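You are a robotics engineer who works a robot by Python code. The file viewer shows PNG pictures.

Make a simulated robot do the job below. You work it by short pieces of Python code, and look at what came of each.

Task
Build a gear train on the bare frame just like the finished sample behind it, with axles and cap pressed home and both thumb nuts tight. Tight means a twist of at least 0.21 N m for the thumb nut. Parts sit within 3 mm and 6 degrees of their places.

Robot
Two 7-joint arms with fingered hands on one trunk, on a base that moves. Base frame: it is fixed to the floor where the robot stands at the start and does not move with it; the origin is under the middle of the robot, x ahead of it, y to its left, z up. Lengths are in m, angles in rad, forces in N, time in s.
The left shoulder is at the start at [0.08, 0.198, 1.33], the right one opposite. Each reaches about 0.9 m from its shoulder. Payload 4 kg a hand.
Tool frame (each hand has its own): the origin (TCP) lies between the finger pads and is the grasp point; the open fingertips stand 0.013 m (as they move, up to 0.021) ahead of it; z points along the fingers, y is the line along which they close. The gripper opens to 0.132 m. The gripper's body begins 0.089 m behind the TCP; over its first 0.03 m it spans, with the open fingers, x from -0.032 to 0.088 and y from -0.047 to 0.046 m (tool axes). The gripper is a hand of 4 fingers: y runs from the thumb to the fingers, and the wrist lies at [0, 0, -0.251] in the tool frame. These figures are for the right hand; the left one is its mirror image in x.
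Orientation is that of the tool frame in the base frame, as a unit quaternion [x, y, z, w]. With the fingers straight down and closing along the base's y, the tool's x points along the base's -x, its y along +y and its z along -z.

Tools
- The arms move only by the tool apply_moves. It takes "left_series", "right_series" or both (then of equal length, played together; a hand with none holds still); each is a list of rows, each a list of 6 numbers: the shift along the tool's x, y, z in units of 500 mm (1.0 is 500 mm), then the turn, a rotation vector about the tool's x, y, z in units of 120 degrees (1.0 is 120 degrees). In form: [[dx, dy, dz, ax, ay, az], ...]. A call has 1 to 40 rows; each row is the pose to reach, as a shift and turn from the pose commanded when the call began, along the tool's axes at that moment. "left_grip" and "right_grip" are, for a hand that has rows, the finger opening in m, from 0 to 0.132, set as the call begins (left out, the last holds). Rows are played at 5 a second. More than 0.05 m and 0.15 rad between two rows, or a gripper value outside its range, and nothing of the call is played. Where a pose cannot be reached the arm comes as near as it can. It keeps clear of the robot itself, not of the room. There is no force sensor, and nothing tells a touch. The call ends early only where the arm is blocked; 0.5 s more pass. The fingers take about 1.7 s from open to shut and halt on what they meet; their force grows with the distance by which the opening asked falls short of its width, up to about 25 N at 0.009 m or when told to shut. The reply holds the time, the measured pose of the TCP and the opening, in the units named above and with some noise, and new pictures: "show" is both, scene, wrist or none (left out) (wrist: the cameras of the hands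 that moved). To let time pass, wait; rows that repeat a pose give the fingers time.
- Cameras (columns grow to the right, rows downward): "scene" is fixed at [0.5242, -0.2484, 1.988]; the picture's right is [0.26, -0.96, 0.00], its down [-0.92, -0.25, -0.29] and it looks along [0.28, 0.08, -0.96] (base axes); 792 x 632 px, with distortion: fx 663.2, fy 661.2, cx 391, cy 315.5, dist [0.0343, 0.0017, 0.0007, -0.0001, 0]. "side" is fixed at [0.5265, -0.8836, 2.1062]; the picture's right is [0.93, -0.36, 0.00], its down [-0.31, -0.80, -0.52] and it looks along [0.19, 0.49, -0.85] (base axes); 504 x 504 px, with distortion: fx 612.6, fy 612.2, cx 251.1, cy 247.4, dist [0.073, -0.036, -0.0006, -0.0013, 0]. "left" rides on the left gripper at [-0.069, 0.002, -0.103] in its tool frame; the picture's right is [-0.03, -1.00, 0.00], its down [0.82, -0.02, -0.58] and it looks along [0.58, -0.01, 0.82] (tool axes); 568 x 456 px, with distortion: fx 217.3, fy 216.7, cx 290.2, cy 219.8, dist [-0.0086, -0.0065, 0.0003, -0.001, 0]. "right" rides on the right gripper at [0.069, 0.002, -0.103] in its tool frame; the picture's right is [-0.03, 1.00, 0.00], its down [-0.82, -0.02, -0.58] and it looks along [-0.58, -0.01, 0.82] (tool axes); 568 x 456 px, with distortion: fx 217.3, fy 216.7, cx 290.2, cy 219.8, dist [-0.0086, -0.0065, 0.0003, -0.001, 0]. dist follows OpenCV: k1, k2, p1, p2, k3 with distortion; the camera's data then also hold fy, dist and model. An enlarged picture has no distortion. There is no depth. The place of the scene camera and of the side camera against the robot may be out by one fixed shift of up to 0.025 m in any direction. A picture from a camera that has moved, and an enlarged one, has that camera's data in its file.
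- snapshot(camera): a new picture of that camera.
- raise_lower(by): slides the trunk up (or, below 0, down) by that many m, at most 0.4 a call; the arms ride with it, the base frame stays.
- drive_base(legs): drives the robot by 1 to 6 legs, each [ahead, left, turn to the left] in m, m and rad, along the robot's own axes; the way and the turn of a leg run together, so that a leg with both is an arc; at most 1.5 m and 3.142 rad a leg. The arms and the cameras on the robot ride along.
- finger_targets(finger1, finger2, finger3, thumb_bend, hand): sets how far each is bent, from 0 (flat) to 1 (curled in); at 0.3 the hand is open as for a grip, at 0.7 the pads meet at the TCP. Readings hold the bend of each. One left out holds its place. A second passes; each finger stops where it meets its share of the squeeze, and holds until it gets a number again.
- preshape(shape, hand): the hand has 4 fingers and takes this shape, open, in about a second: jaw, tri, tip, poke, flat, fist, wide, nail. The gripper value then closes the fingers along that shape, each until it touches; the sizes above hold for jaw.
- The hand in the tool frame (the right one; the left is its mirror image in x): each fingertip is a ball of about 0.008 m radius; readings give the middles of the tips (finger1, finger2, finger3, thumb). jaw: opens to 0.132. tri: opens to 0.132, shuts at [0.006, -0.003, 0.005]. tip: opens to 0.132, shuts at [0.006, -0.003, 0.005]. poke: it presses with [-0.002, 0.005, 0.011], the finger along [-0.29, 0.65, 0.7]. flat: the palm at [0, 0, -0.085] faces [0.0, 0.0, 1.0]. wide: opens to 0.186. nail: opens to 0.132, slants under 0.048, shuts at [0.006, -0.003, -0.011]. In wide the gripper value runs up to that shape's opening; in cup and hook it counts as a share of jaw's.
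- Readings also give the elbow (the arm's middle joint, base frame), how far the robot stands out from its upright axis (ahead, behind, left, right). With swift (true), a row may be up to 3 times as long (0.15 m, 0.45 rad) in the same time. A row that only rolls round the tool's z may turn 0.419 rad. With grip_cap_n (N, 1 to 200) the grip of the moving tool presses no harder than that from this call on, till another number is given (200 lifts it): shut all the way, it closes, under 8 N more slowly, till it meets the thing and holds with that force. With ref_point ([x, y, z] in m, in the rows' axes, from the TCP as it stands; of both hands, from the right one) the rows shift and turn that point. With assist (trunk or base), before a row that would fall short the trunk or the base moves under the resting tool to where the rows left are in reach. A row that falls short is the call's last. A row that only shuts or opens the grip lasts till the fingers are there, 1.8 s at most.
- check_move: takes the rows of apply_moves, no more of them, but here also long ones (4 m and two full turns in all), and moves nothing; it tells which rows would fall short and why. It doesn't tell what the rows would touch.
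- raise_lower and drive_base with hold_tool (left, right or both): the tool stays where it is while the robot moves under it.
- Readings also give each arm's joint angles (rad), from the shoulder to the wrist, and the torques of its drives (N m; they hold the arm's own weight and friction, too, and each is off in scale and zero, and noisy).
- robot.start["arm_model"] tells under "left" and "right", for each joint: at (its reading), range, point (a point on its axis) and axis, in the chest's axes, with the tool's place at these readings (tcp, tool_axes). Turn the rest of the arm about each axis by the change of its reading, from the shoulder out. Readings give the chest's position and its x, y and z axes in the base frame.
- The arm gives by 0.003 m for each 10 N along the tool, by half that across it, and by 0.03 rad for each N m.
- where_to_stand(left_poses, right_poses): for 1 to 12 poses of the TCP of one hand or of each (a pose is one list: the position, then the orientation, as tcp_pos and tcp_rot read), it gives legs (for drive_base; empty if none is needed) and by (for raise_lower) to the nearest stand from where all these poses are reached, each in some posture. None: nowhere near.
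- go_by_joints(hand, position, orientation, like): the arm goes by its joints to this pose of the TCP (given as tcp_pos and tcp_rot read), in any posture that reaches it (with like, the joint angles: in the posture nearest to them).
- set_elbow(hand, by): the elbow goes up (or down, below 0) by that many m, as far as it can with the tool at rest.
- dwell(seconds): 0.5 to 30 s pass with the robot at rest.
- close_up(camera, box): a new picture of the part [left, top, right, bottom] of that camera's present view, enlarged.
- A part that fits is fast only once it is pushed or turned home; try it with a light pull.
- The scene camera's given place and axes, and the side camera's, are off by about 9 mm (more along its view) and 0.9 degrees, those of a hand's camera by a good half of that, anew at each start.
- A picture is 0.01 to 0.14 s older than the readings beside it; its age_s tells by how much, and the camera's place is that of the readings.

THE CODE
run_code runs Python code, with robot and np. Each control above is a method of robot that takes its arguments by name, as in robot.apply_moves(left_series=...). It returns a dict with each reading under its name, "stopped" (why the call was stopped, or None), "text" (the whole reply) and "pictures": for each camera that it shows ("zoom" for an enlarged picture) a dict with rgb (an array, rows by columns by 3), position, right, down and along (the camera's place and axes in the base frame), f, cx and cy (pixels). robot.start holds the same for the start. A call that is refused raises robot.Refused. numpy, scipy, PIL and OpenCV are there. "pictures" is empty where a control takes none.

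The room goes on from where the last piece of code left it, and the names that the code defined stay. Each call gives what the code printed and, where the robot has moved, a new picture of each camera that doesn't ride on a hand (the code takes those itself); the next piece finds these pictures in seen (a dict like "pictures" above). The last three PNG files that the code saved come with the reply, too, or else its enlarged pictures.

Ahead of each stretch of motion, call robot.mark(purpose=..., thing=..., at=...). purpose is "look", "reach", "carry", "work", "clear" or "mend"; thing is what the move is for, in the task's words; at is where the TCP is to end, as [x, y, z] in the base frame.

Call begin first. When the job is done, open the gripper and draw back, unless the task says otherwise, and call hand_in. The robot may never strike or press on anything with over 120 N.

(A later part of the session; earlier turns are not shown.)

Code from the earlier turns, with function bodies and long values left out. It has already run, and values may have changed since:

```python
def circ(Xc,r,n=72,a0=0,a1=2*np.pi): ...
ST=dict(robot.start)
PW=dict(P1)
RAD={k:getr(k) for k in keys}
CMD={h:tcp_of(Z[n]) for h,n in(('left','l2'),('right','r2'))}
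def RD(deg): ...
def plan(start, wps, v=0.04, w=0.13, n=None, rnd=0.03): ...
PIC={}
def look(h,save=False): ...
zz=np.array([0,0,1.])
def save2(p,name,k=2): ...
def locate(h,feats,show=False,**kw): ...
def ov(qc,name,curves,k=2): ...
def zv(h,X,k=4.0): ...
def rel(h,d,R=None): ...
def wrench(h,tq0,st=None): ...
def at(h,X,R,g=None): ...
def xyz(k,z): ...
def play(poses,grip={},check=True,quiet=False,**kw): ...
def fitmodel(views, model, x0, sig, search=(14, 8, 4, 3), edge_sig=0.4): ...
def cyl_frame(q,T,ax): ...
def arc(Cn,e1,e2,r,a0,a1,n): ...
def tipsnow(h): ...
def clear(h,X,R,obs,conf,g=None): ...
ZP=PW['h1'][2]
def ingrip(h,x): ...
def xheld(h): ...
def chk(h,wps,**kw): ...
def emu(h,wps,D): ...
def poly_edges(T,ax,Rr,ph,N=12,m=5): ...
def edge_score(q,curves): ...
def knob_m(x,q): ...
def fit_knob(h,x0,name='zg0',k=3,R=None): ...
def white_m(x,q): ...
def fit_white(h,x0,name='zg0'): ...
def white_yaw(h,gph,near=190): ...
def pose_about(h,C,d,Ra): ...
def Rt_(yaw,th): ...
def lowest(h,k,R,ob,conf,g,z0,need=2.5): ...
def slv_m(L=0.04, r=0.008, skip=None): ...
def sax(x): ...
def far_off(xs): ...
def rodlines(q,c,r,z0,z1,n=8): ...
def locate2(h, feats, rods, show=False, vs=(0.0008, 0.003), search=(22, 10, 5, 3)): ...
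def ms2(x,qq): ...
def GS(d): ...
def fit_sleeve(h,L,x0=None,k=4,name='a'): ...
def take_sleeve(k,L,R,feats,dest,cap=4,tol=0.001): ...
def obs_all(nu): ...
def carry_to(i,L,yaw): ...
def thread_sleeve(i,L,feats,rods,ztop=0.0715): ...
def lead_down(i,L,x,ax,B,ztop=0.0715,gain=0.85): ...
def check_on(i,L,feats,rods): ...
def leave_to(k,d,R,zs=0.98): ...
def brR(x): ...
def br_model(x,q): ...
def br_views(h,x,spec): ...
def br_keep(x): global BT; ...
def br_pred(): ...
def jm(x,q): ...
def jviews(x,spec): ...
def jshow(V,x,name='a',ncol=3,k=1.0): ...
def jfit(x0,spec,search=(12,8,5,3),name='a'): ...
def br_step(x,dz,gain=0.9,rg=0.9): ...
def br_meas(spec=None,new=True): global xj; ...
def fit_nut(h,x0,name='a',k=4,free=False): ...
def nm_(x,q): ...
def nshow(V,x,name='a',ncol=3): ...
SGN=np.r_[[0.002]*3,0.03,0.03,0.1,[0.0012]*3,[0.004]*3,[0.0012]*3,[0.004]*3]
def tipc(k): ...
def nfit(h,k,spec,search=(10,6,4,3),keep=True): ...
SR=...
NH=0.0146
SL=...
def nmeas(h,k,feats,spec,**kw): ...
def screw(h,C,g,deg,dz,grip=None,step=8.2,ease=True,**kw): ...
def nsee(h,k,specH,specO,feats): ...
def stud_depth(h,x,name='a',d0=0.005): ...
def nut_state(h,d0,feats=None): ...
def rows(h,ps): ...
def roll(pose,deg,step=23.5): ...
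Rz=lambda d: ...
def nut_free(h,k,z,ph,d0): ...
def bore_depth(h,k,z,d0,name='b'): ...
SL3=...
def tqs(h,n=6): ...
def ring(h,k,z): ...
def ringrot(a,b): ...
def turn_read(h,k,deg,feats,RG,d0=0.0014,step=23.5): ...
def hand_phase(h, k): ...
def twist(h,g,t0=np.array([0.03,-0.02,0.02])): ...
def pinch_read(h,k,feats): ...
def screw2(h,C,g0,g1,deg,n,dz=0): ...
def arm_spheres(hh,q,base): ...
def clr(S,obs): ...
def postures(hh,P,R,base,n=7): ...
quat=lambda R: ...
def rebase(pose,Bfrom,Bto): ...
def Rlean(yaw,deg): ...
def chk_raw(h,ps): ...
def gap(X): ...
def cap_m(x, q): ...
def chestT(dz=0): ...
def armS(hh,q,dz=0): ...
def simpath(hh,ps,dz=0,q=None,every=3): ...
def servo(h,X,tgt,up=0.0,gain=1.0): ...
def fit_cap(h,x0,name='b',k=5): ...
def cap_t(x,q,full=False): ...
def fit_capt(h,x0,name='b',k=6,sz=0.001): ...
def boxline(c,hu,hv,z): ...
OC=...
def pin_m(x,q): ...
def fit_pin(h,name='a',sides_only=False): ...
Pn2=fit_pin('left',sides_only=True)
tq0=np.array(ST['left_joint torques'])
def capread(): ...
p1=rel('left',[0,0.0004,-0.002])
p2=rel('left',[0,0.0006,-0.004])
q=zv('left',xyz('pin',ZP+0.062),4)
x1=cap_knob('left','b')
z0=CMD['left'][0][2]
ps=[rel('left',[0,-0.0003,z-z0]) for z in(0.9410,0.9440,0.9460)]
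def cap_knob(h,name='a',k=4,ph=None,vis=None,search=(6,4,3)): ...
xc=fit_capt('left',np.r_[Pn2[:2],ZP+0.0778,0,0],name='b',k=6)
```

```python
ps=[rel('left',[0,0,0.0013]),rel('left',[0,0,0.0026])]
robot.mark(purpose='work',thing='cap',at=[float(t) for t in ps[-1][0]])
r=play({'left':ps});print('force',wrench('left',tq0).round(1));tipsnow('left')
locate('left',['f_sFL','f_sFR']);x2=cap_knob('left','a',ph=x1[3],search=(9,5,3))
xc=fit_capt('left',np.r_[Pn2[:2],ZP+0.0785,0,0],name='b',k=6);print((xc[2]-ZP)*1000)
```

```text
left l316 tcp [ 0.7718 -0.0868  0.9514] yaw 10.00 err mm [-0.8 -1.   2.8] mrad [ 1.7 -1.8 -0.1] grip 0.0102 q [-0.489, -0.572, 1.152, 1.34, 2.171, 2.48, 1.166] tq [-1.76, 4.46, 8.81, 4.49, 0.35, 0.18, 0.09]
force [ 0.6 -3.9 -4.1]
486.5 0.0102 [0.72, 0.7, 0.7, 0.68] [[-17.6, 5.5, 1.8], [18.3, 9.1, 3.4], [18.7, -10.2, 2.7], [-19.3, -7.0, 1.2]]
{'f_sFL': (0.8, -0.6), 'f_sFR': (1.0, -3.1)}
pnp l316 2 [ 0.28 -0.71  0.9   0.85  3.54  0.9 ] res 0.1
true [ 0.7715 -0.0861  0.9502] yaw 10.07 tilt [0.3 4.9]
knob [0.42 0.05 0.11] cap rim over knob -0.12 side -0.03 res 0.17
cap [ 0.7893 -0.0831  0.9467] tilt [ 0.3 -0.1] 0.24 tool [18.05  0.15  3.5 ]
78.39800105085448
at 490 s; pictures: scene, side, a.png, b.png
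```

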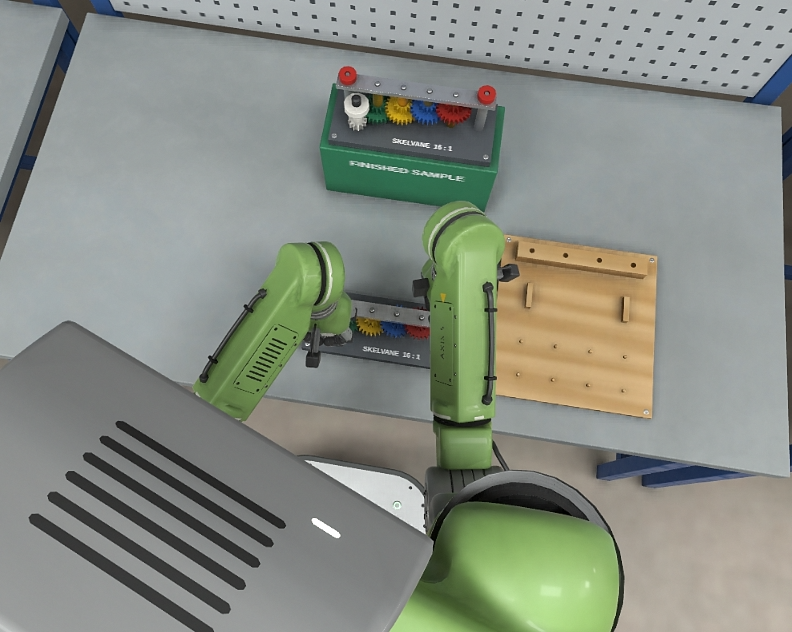

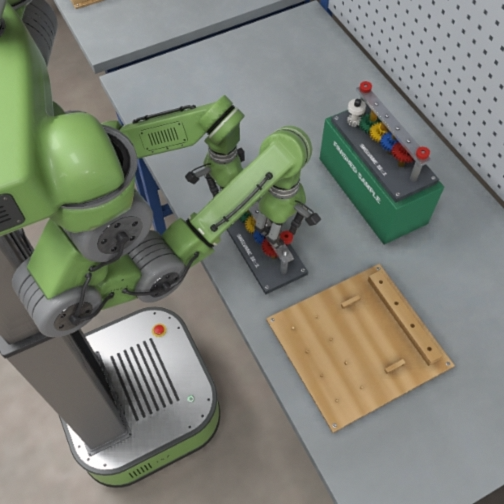

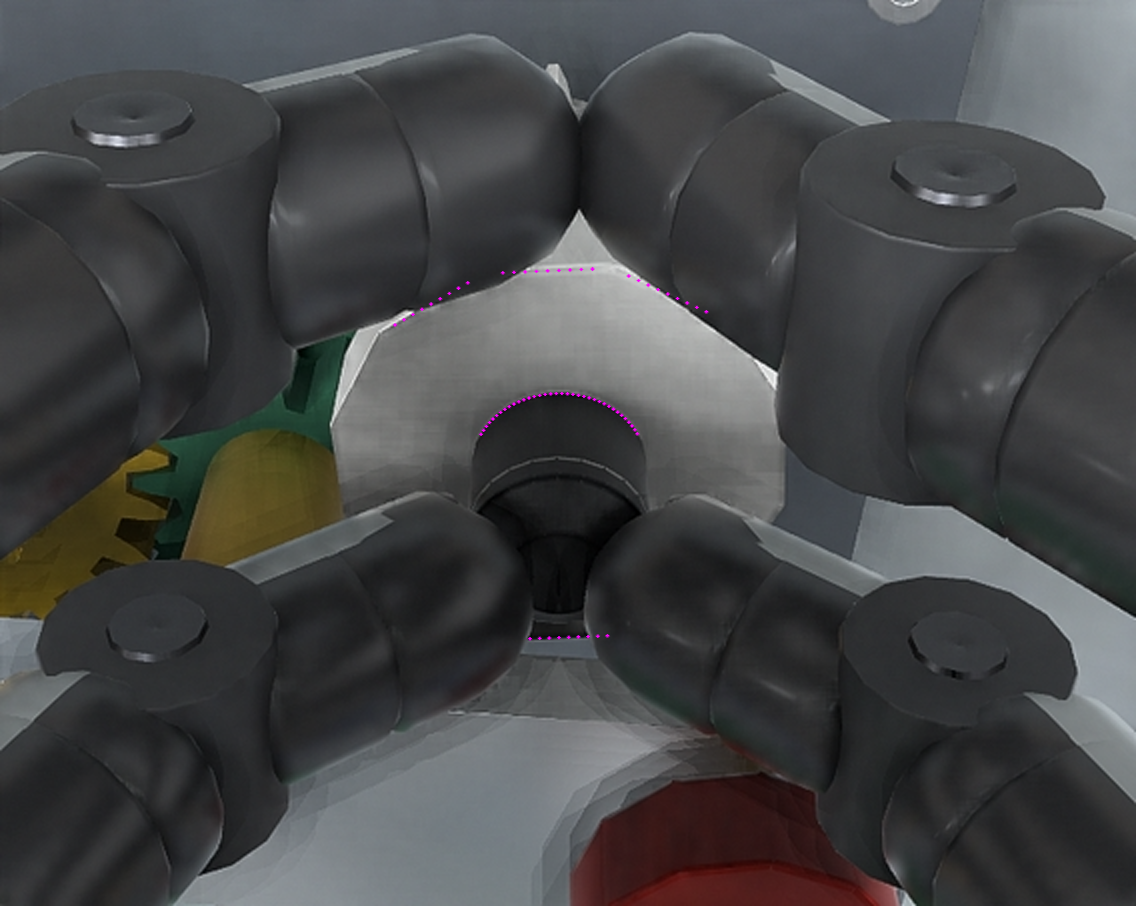

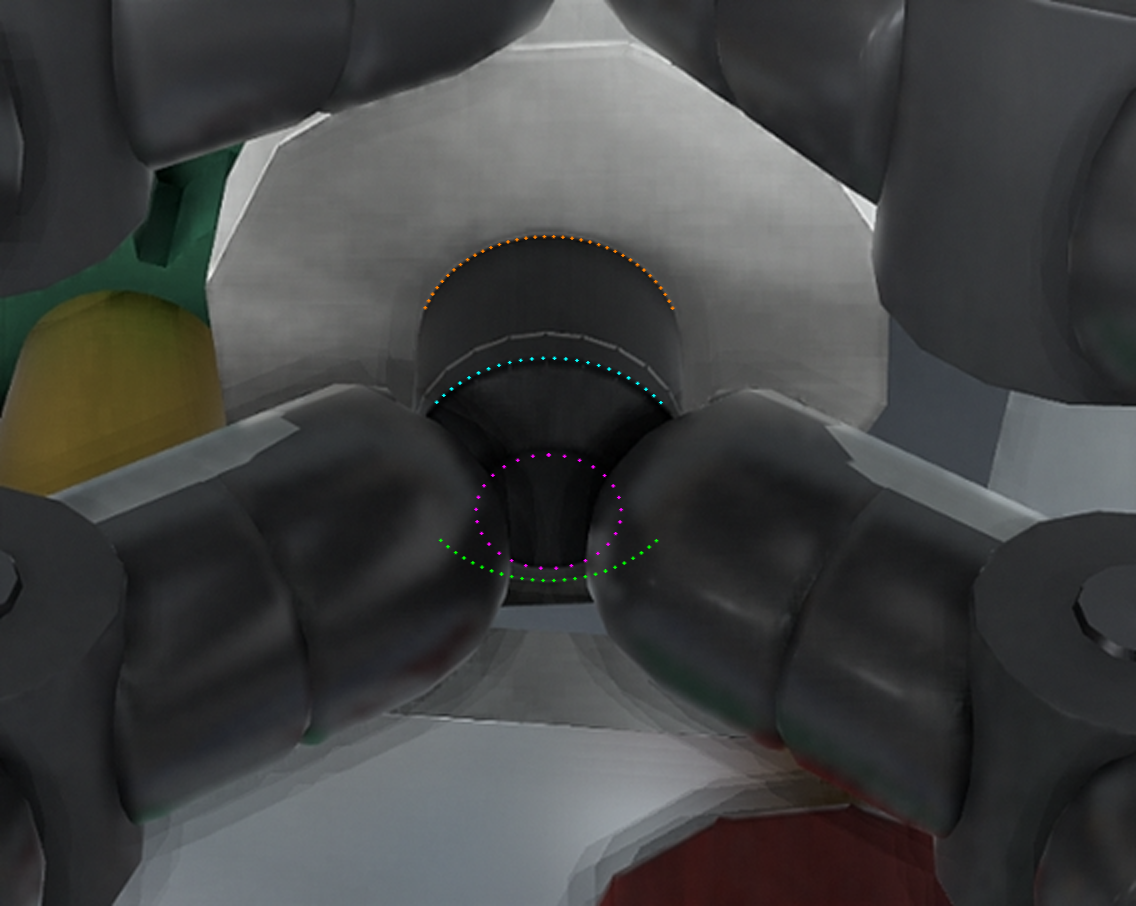

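```python
ps=[rel('left',[0,0.0003,-0.003]),rel('left',[0,0.0005,-0.006]),rel('left',[0,0.0005,-0.008])]
robot.mark(purpose='work',thing='cap',at=[float(t) for t in ps[-1][0]])
r=play({'left':ps},grip_cap_n=20);print('force',wrench('left',tq0).round(1));tipsnow('left')
locate('left',['f_sFL','f_sFR']);x2=cap_knob('left','a',ph=x1[3],search=(9,5,3))
xc=fit_capt('left',np.r_[Pn2[:2],ZP+0.078,0,0],name='b',k=6);print((xc[2]-ZP)*1000)
```

```text
left l317 tcp [ 0.7713 -0.0865  0.9488] yaw 10.05 err mm [-1.3 -1.1  8.2] mrad [  2.6 -14.2   0.8] grip 0.0096 q [-0.492, -0.569, 1.133, 1.356, 2.182, 2.459, 1.182] tq [-1.93, 0.66, 3.65, 1.1, 0.82, 0.16, 0.0]
force [  0.8  -5.  -16.4]
491.7 0.0096 [0.71, 0.7, 0.69, 0.68] [[-17.7, 5.8, 3.3], [18.3, 9.1, 3.4], [17.5, -11.7, 3.2], [-19.1, -8.2, 3.1]]
{'f_sFL': (-0.2, -0.2), 'f_sFR': (-0.1, -1.3)}
pnp l317 2 [-0.05 -0.09  0.74 -0.45  1.46  0.26] res 0.1
true [ 0.7717 -0.0863  0.9482] yaw 10.08 tilt [14.3  4. ]
knob [0.13 0.14 0.13] cap rim over knob 0.07 side 0.08 res 0.16
cap [ 0.7893 -0.0831  0.9464] tilt [ 0.2 -0.3] 0.26 tool [17.85 -0.03  2.06]
78.124116754418
at 496 s; pictures: scene, side, a.png, b.png
```

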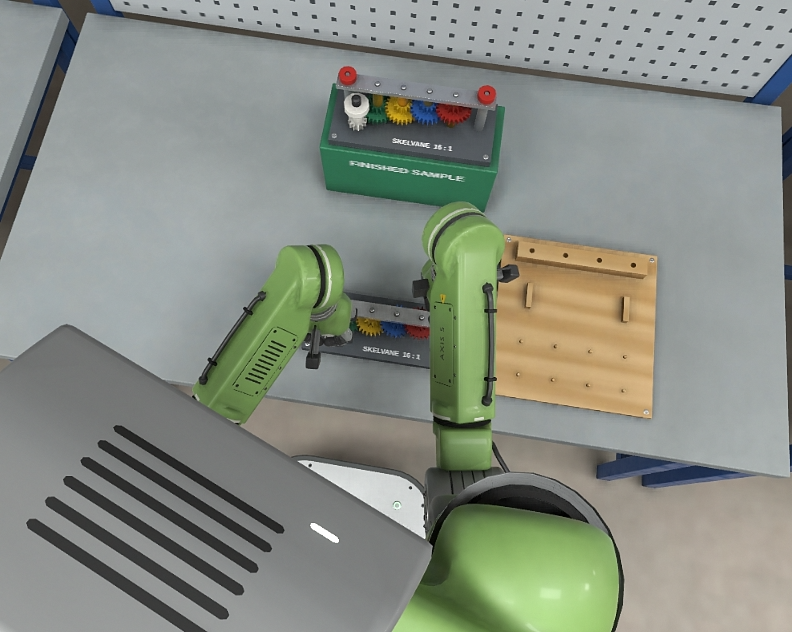

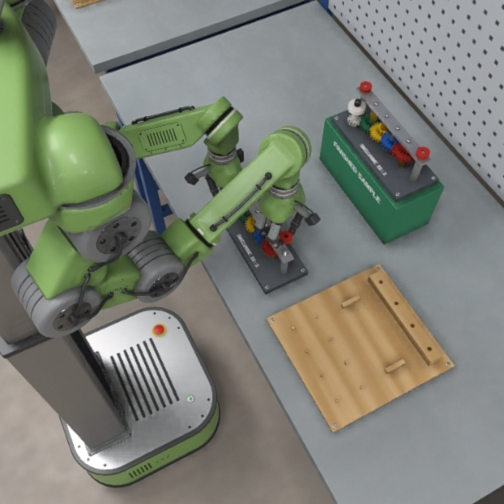

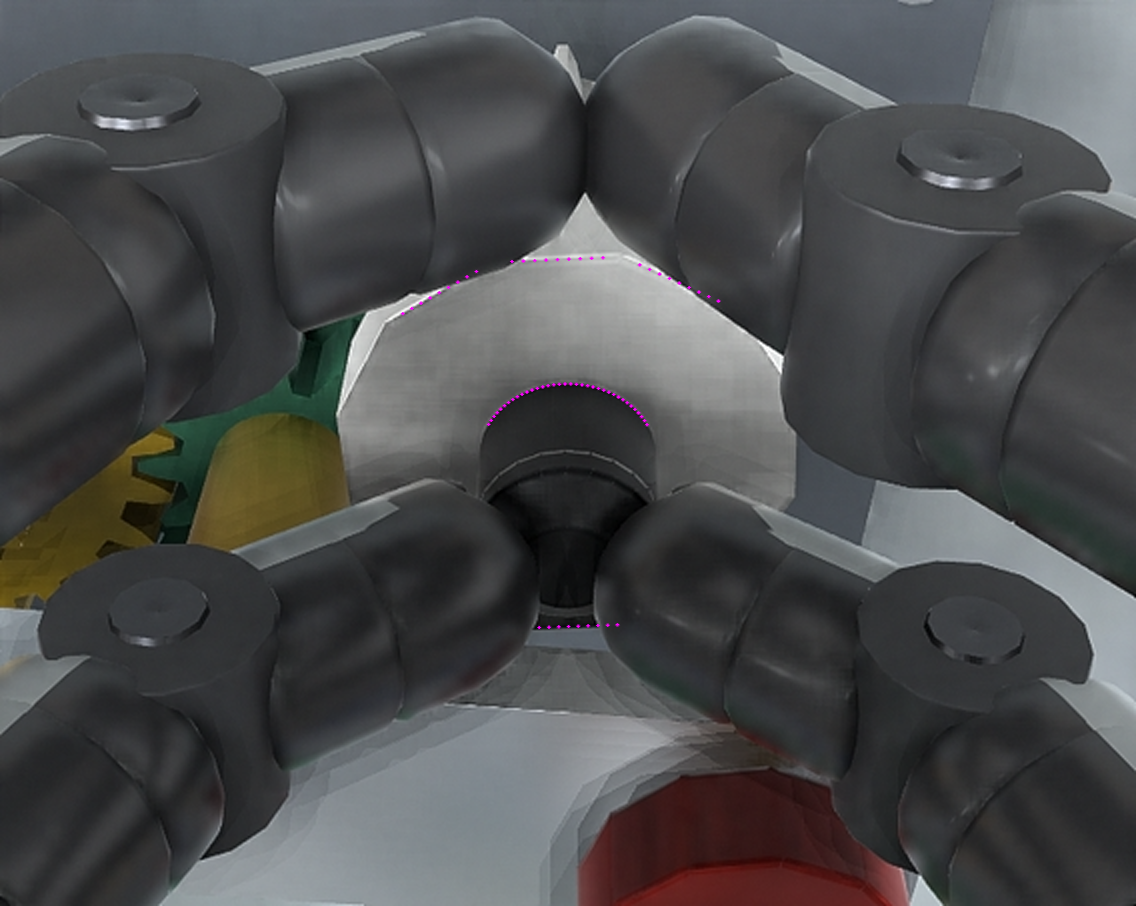

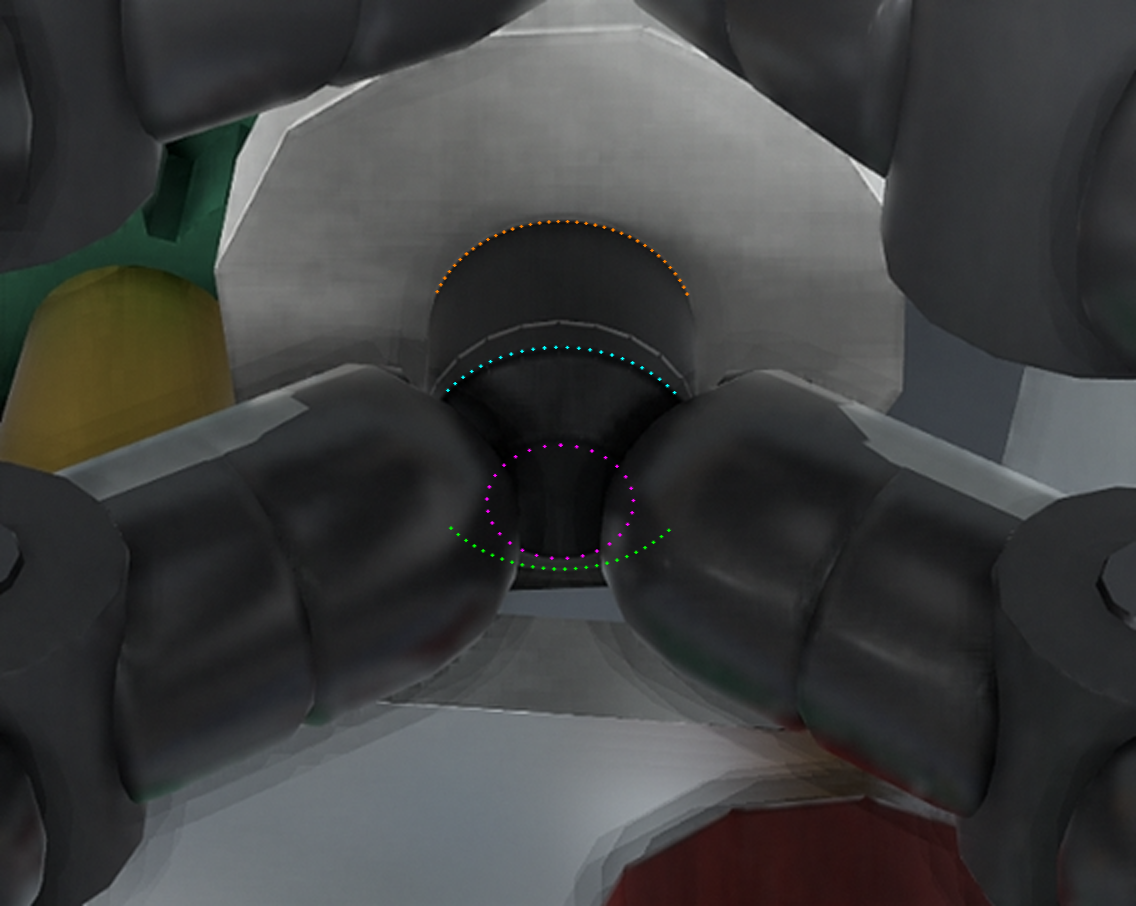

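```python
robot.mark(purpose='clear',thing='cap',at=[float(t) for t in CMD['left'][0]+[0,0,0.03]])
r=play({'left':[rel('left',[0,0,z]) for z in(0.008,0.018,0.034)]},quiet=True)
look('right');locate('right',['f_sBR','f_sFR','b_sFL']);XN=fit_nut('right',np.r_[xheld('right'),0.0141],k=5,name='tmp_ov');ingrip('right',XN)
RN=RD(390);HR=at('right',xyz('postR',PW['postR'][2]+NH+0.018),RN)
a=plan(CMD['right'],[HR],v=0.035,w=0.135)
wL=[(CMD['left'][0]+[0,0.008,0.04],RD(0)),(np.array([0.785,-0.02,1.06]),RD(296))]
b=plan(CMD['left'],wL,v=0.035,w=0.135);n=max(len(a),len(b));a=plan(CMD['right'],[HR],n=n);b=plan(CMD['left'],wL,n=n);print(n)
print(min(clear('left',P,R,OC,[(28,28)],np.zeros(3)) for P,R in b))
robot.mark(purpose='carry',thing='second thumb nut',at=[float(t) for t in HR[0]])
r=play({'right':a,'left':b},{'left':0.05});print([l for l in r['text'].split('\n') if 'allow' in l],ST['chest position'])
save2(PIC['right'],'a');save2(PIC['left'],'b')
```

```text
{'f_sBR': (-0.0, -0.8), 'f_sFR': (0.5, -0.8)}
pnp r319 2 [-0.14  0.84 -0.74 -1.41 -0.22  0.11] res 0.4
true [ 0.8327 -0.2611  1.0197] yaw 296.03 tilt [-3.4  0.6]
nut [ 0.8398 -0.278   1.0196] tilt [ 0.2 -0.1] corner 9.0 0.22 tool [18.33  0.99  0.07]
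in tool [18.33  0.99  0.07] axis [0.08 0.07] dph 13.0
15
(np.float64(16.7), 'nut1')
CHECK: left hand would fall short: row 14, 15 (row 14: joint 3, 6 at its end (1 is at the shoulder); short by 0.004 m and 0.035 rad; no clear posture reaches the last pose from here; it does with the base 0.0 m ahead and 0.1 to the left; it does with the tool turned by [0.122, -0.227, 0.0] rad about the base axes; with assist the robot looks for a place from which the rows are in reach)
left fingertips at the last pose, as now bent (base frame): [[0.77, -0.008, 1.054], [0.785, -0.041, 1.055], [0.798, -0.034, 1.054], [0.783, 0.0, 1.055]]
right fingertips at the last pose, as now bent (base frame): [[0.849, -0.293, 0.986], [0.813, -0.303, 0.988], [0.803, -0.285, 0.989], [0.83, -0.26, 0.986]]
Traceback (most recent call last):
  File "code267", line 10, in <module>
    r=play({'right':a,'left':b},{'left':0.05});print([l for l in r['text'].split('\n') if 'allow' in l],ST['chest position'])
  File "code34", line 8, in play
    if 'every row is in reach' not in t:print('CHECK:',t);raise RuntimeError('check')
                                                          ^^^^^^^^^^^^^^^^^^^^^^^^^^^
RuntimeError: check
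at 497 s; pictures: scene, side, tmp_ov.png
```

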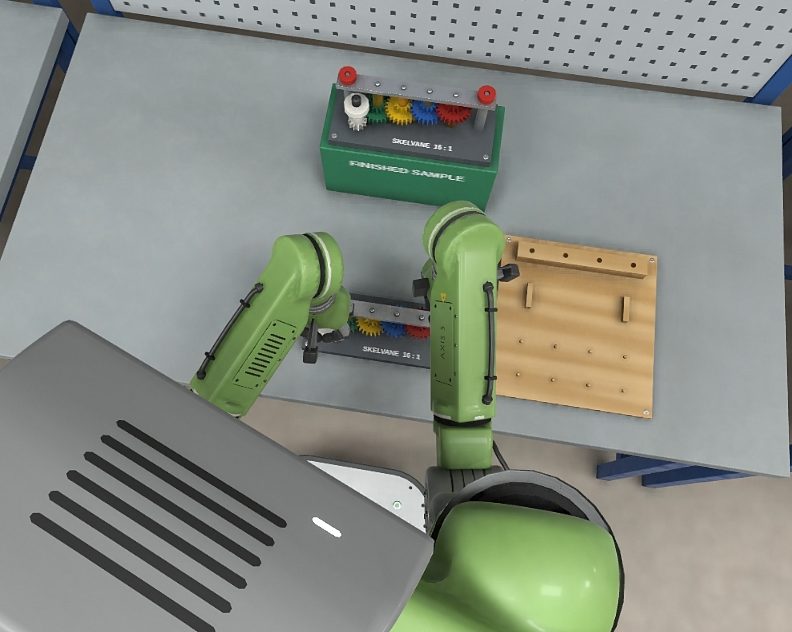

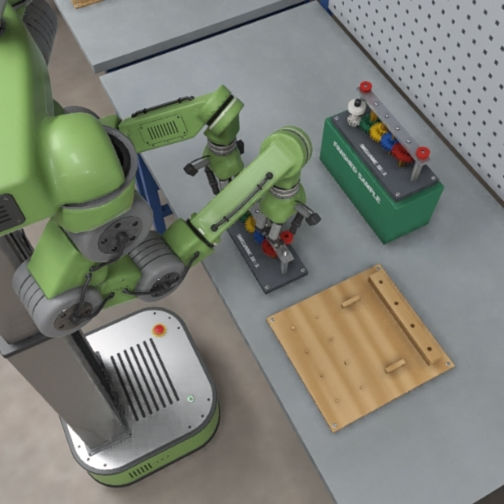

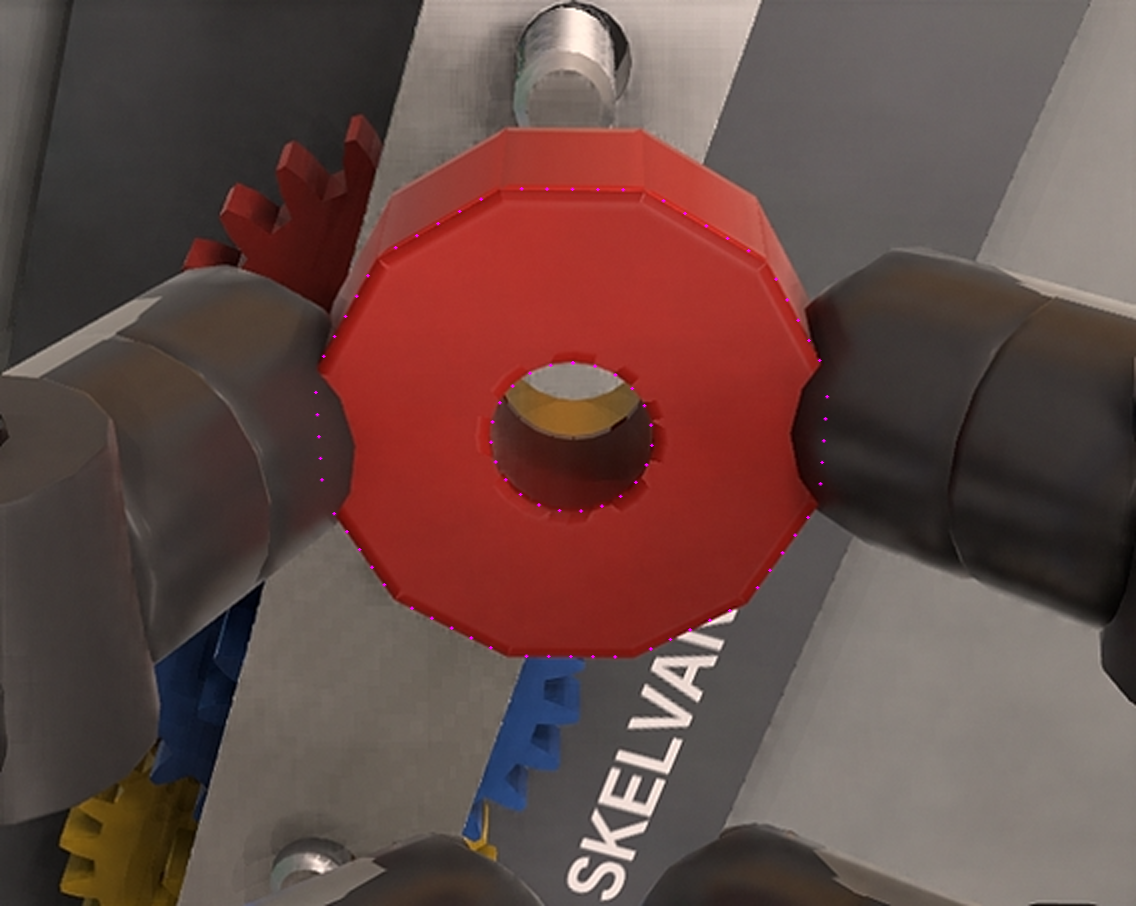

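```python
q2=zv('right',PW['pin'],6);ov(q2,'c',[np.vstack(cap_t(np.r_[0.7893,-0.0831,ZP+0.078,0,0],q2)),circ(xyz('pin',ZP+0.062),0.02,60)],k=2)
wL=[(CMD['left'][0]+[0.005,0.008,0.03],RD(0)),(np.array([0.815,-0.015,1.03]),RD(296))]
b=plan(CMD['left'],wL,v=0.035,w=0.135);a=plan(CMD['right'],[HR],v=0.035,w=0.135);n=max(len(a),len(b));a=plan(CMD['right'],[HR],n=n);b=plan(CMD['left'],wL,n=n);print(n)
print(min(clear('left',P,R,OC,[(33,33)],np.zeros(3)) for P,R in b))
robot.mark(purpose='carry',thing='second thumb nut',at=[float(t) for t in HR[0]])
r=play({'right':a,'left':b},{'left':0.05});print([l for l in r['text'].split('\n') if 'allow' in l],ST['chest position'])
save2(PIC['right'],'a');save2(PIC['left'],'b')
```

```text
15
(np.float64(16.2), 'nut1')
right r320 tcp [ 0.8231 -0.2849  0.9906] yaw 29.73 err mm [-1.2 -0.8 -0.9] mrad [-1.   7.6 -4.8] grip 0.0201 q [-0.117, -0.822, 1.651, 1.049, 2.225, 2.41, -2.793] tq [-0.13, 4.44, 11.85, 6.92, -0.02, 0.05, 0.06]
left l321 tcp [ 0.8141 -0.0166  1.0285] yaw 296.15 err mm [-0.9 -1.6 -1.5] mrad [-6.1  4.9  2.6] grip 0.0494 q [-0.25, -0.668, 1.681, 0.956, 2.087, 2.597, -0.454] tq [-1.25, 5.27, 11.33, 5.12, -0.02, -0.04, -0.02]
["left joints allow a turn about the tool's z of: [2.443, -3.665]", "right joints allow a turn about the tool's z of: [6.109, -0.175]"] [0.408, -0.1669, 1.3866]
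at 501 s; pictures: scene, side, c.png, a.png, b.png
```

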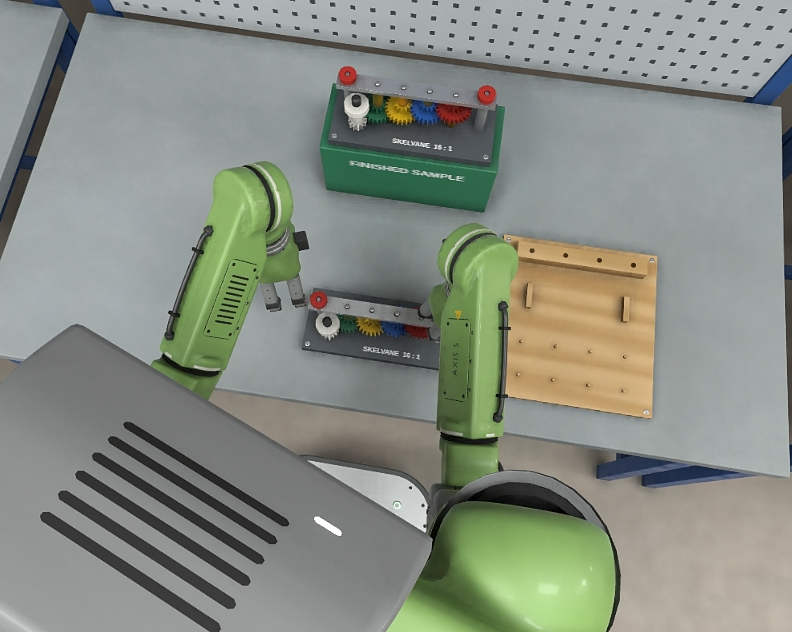

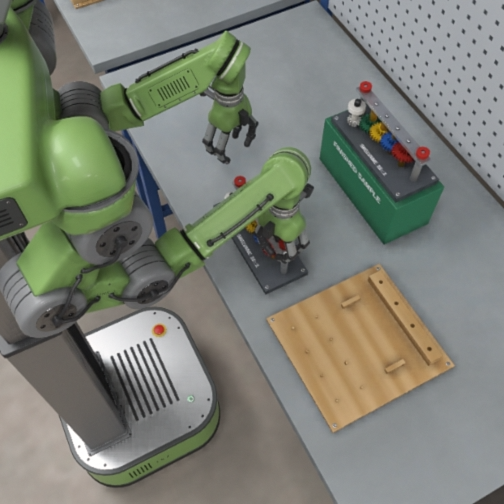

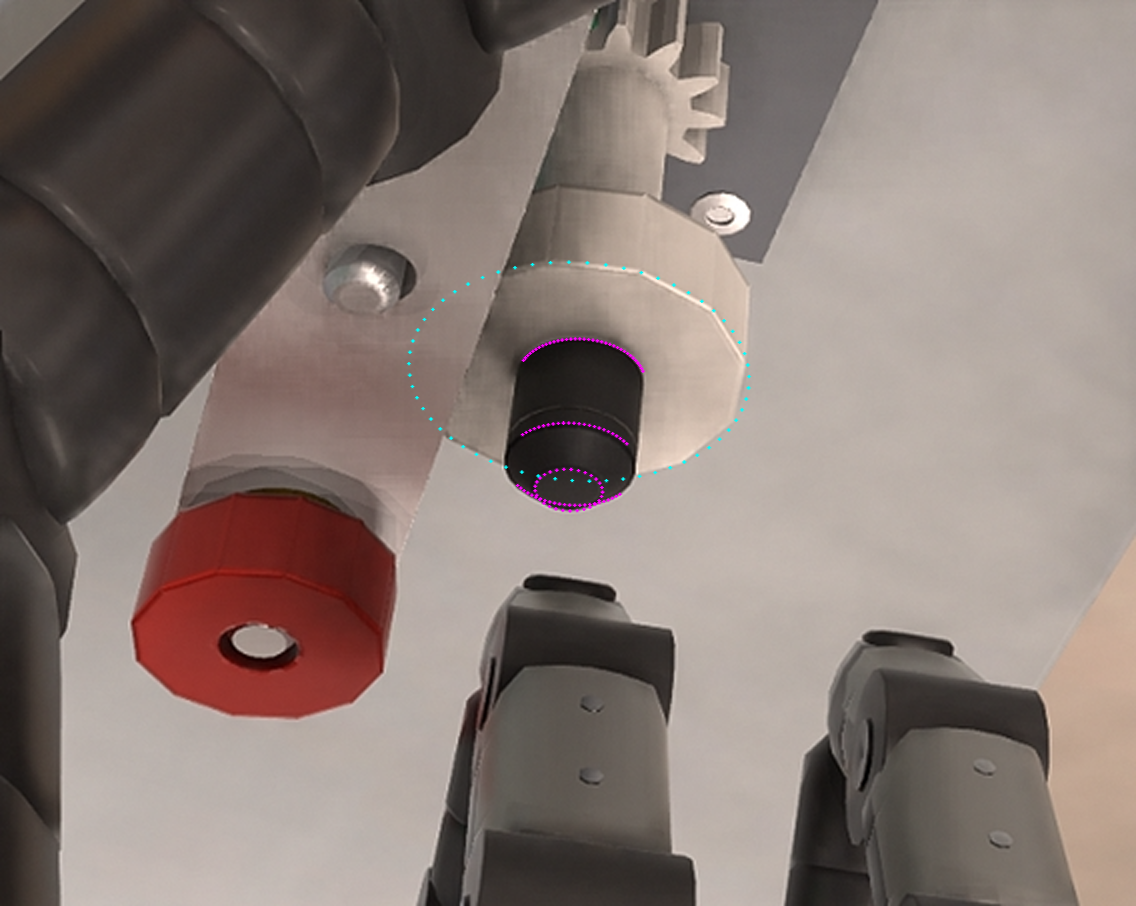

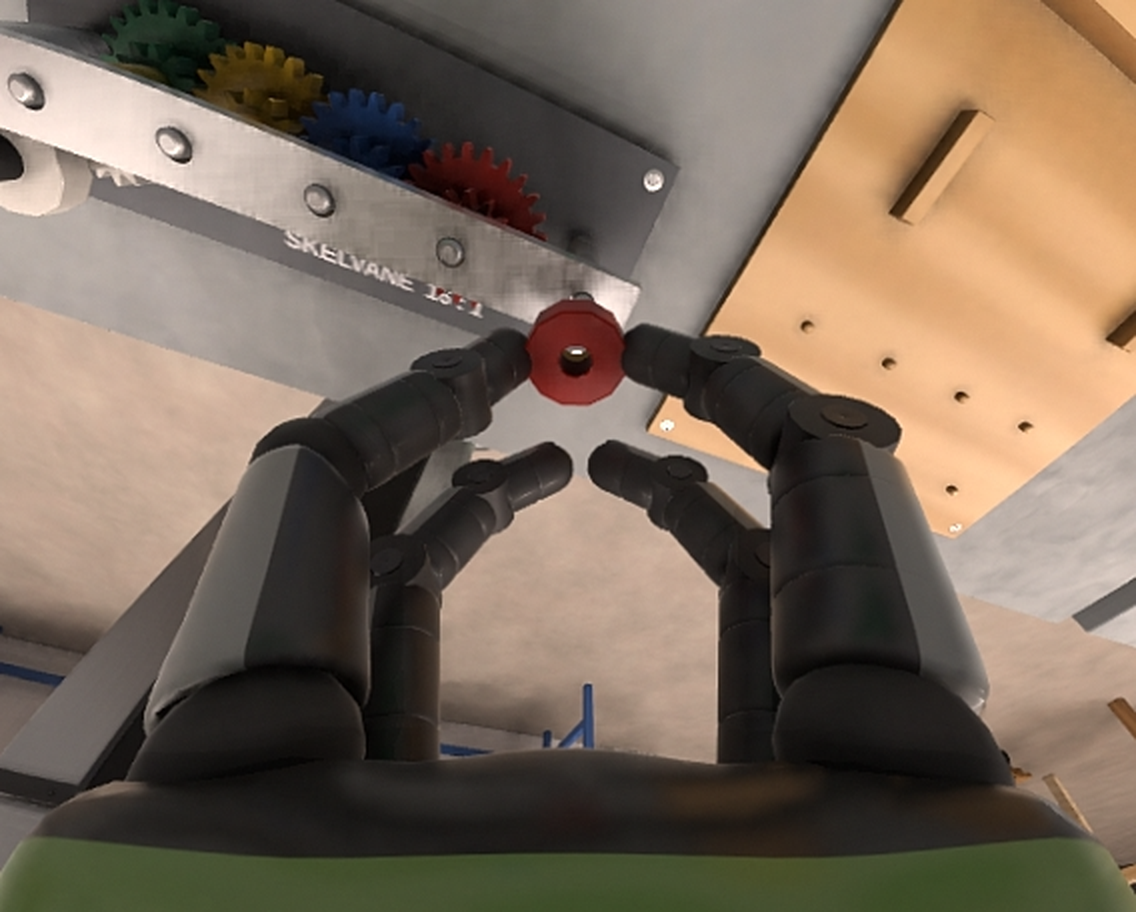

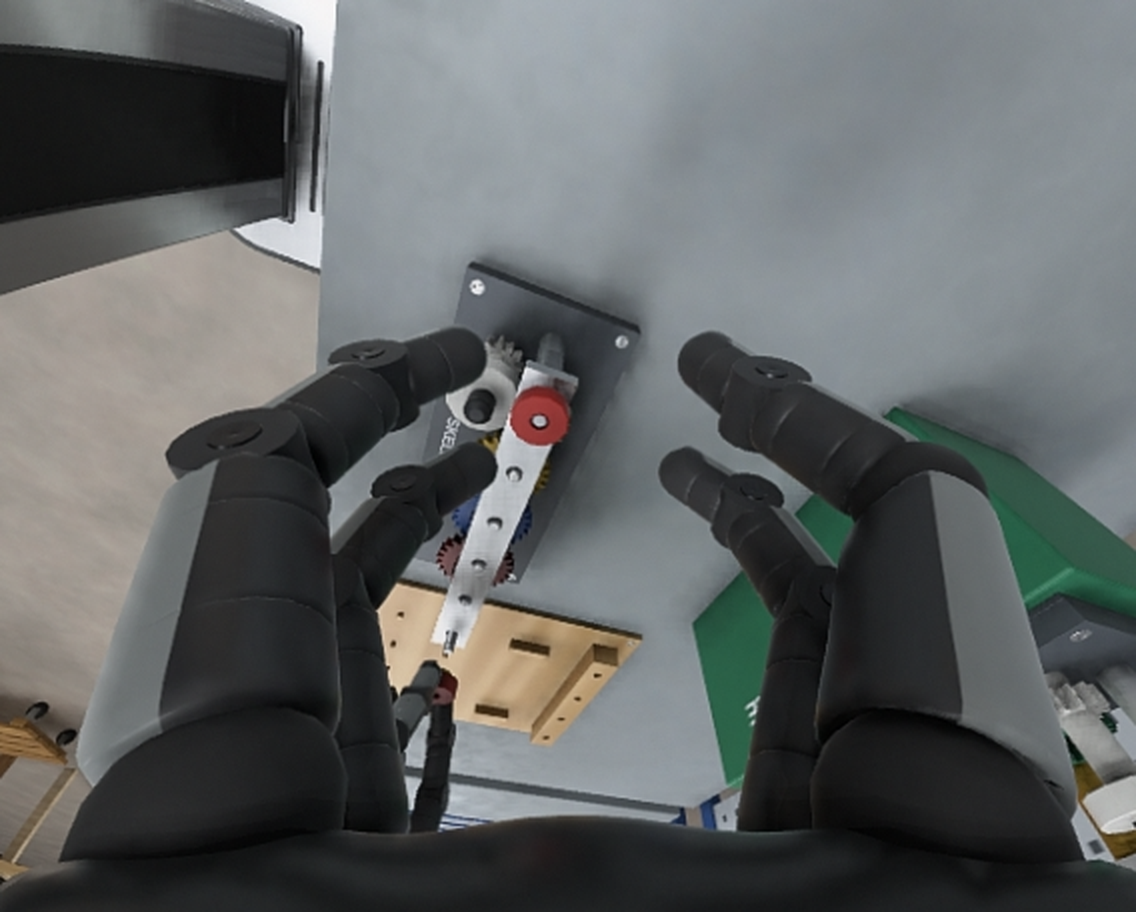

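```python
print(SL);print(SL3);print(SR);print(SGN,RAD)
locate('right',['f_sBR','b_sFL','b_sFR']);locate('left',['f_sFL','f_sBL','f_sBR'])
XN=fit_nut('right',np.r_[xheld('right'),0.0141],k=4,name='tmp_ov')
def studc(k,q):
    T=PW[k];e1,e2,dist=cyl_frame(q,T,zz);al=np.arccos(0.004/dist)
    return [arc(T-0.0012*zz,e1,e2,0.004,al,2*np.pi-al,20),arc(T,e1,e2,0.0028,0,2*np.pi,20)]+[T+0.004*(np.cos(al)*e1+sg*np.sin(al)*e2)-np.outer(np.linspace(0.002,0.012,8),zz) for sg in(1,-1)]
q=zv('right',PW['postR']+[0,0.015,0],3);ov(q,'a',[np.vstack(knob_m(XN,q)),np.vstack(studc('postR',q)),np.vstack(studc('t4',q)[:2])])
q=zv('left',PW['postR']+[0,0.0,0.005],6);ov(q,'b',[np.vstack(knob_m(XN,q)),np.vstack(studc('postR',q)),np.vstack(studc('t4',q)[:2])])
```

```text
[('left', None, 4, [('N',), ('B',)]), ('left', 't1', 4, [('c', 't1', 0.004, 0.0012), ('c', 't1', 0.0028), ('e', 1, -0.08, -0.04), ('e', -1, -0.08, -0.04)]), ('left', 'pin', 4, [('c', 'pin', 0.004, 0.0012), ('c', 'pin', 0.0028)]), ('left', 'f_sBL', 4, [('c', 'f_sBL', 0.0044)])]
[('left', None, 4, [('N',), ('B',)]), ('left', 't1', 4, [('c', 't1', 0.004, 0.0012), ('c', 't1', 0.0028), ('e', 1, -0.08, -0.04), ('e', -1, -0.08, -0.04)]), ('left', 'f_sBL', 4, [('c', 'f_sBL', 0.0044)])]
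[('right', None, 6, [('N',), ('B',), ('K',)]), ('right', 't2', 4, [('e', 1, -0.12, 0.0), ('e', -1, -0.04, 0.0), ('c', 'f_sBL', 0.0044), ('r', 'pin', 4, 63, 68)]), ('right', 'postR', 3, [('c', 'f_sBR', 0.0044), ('e', 1, 0.04, 0.12), ('e', -1, 0.04, 0.12)])]
[0.002  0.002  0.002  0.03   0.03   0.1    0.0012 0.0012 0.0012 0.004  0.004  0.004  0.0012 0.0012 0.0012 0.004  0.004  0.004 ] {'S_nutL': 0.0045, 'S_nutR': 0.0045, 'S_sFL': 0.0044, 'S_sFR': 0.0044, 'b_sBL': 0.0044, 'b_sBR': 0.0044, 'b_sFL': 0.0044, 'b_sFR': 0.0044, 'blue': 0.0043, 'br1': 0.00465, 'br2': 0.00465, 'br3': 0.00465, 'br4': 0.00465, 'br5': 0.00465, 'br6': 0.00465, 'f_sBL': 0.0044, 'f_sBR': 0.0044, 'f_sFL': 0.0044, 'f_sFR': 0.0044, 'green': 0.0043, 'h1': 0.0075, 'h2': 0.0075, 'h3': 0.0075, 'h4': 0.0075, 'nut1': 0.0043, 'postL': 0.004, 'postR': 0.004, 'sA': 0.00435, 'sB': 0.00435, 'sC': 0.00435, 'sD': 0.00435, 'sE': 0.00435, 'sF': 0.00435, 'sG': 0.00435, 'sH': 0.00435, 'white': 0.0043, 'yellow': 0.0043, 't1': 0.0028, 't2': 0.0028, 't3': 0.0028, 't4': 0.0028, 'red': 0.00435, 'nut2': 0.0043, 'pin': 0.0028}
{'f_sBR': (0.7, -1.4)}
pnp r320 1 [-0.89 -0.06  0.1  -0.01 -2.36 -1.35] res 0.1
true [ 0.8226 -0.2838  0.9905] yaw 29.71 tilt [-8.9  1.4]
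{'f_sFL': (-0.7, -1.7), 'f_sBL': (-0.7, -1.7)}
pnp l321 2 [ 0.66 -0.47 -0.27  2.04  2.36  1.12] res 0.1
true [ 0.8145 -0.0155  1.0284] yaw 296.17 tilt [-3.5 -3.2]
nut [ 0.839  -0.2756  0.9901] tilt [0.9 0.4] corner 12.8 0.23 tool [18.35  0.96  0.22]
at 501 s; pictures: tmp_ov.png, a.png, b.png
```

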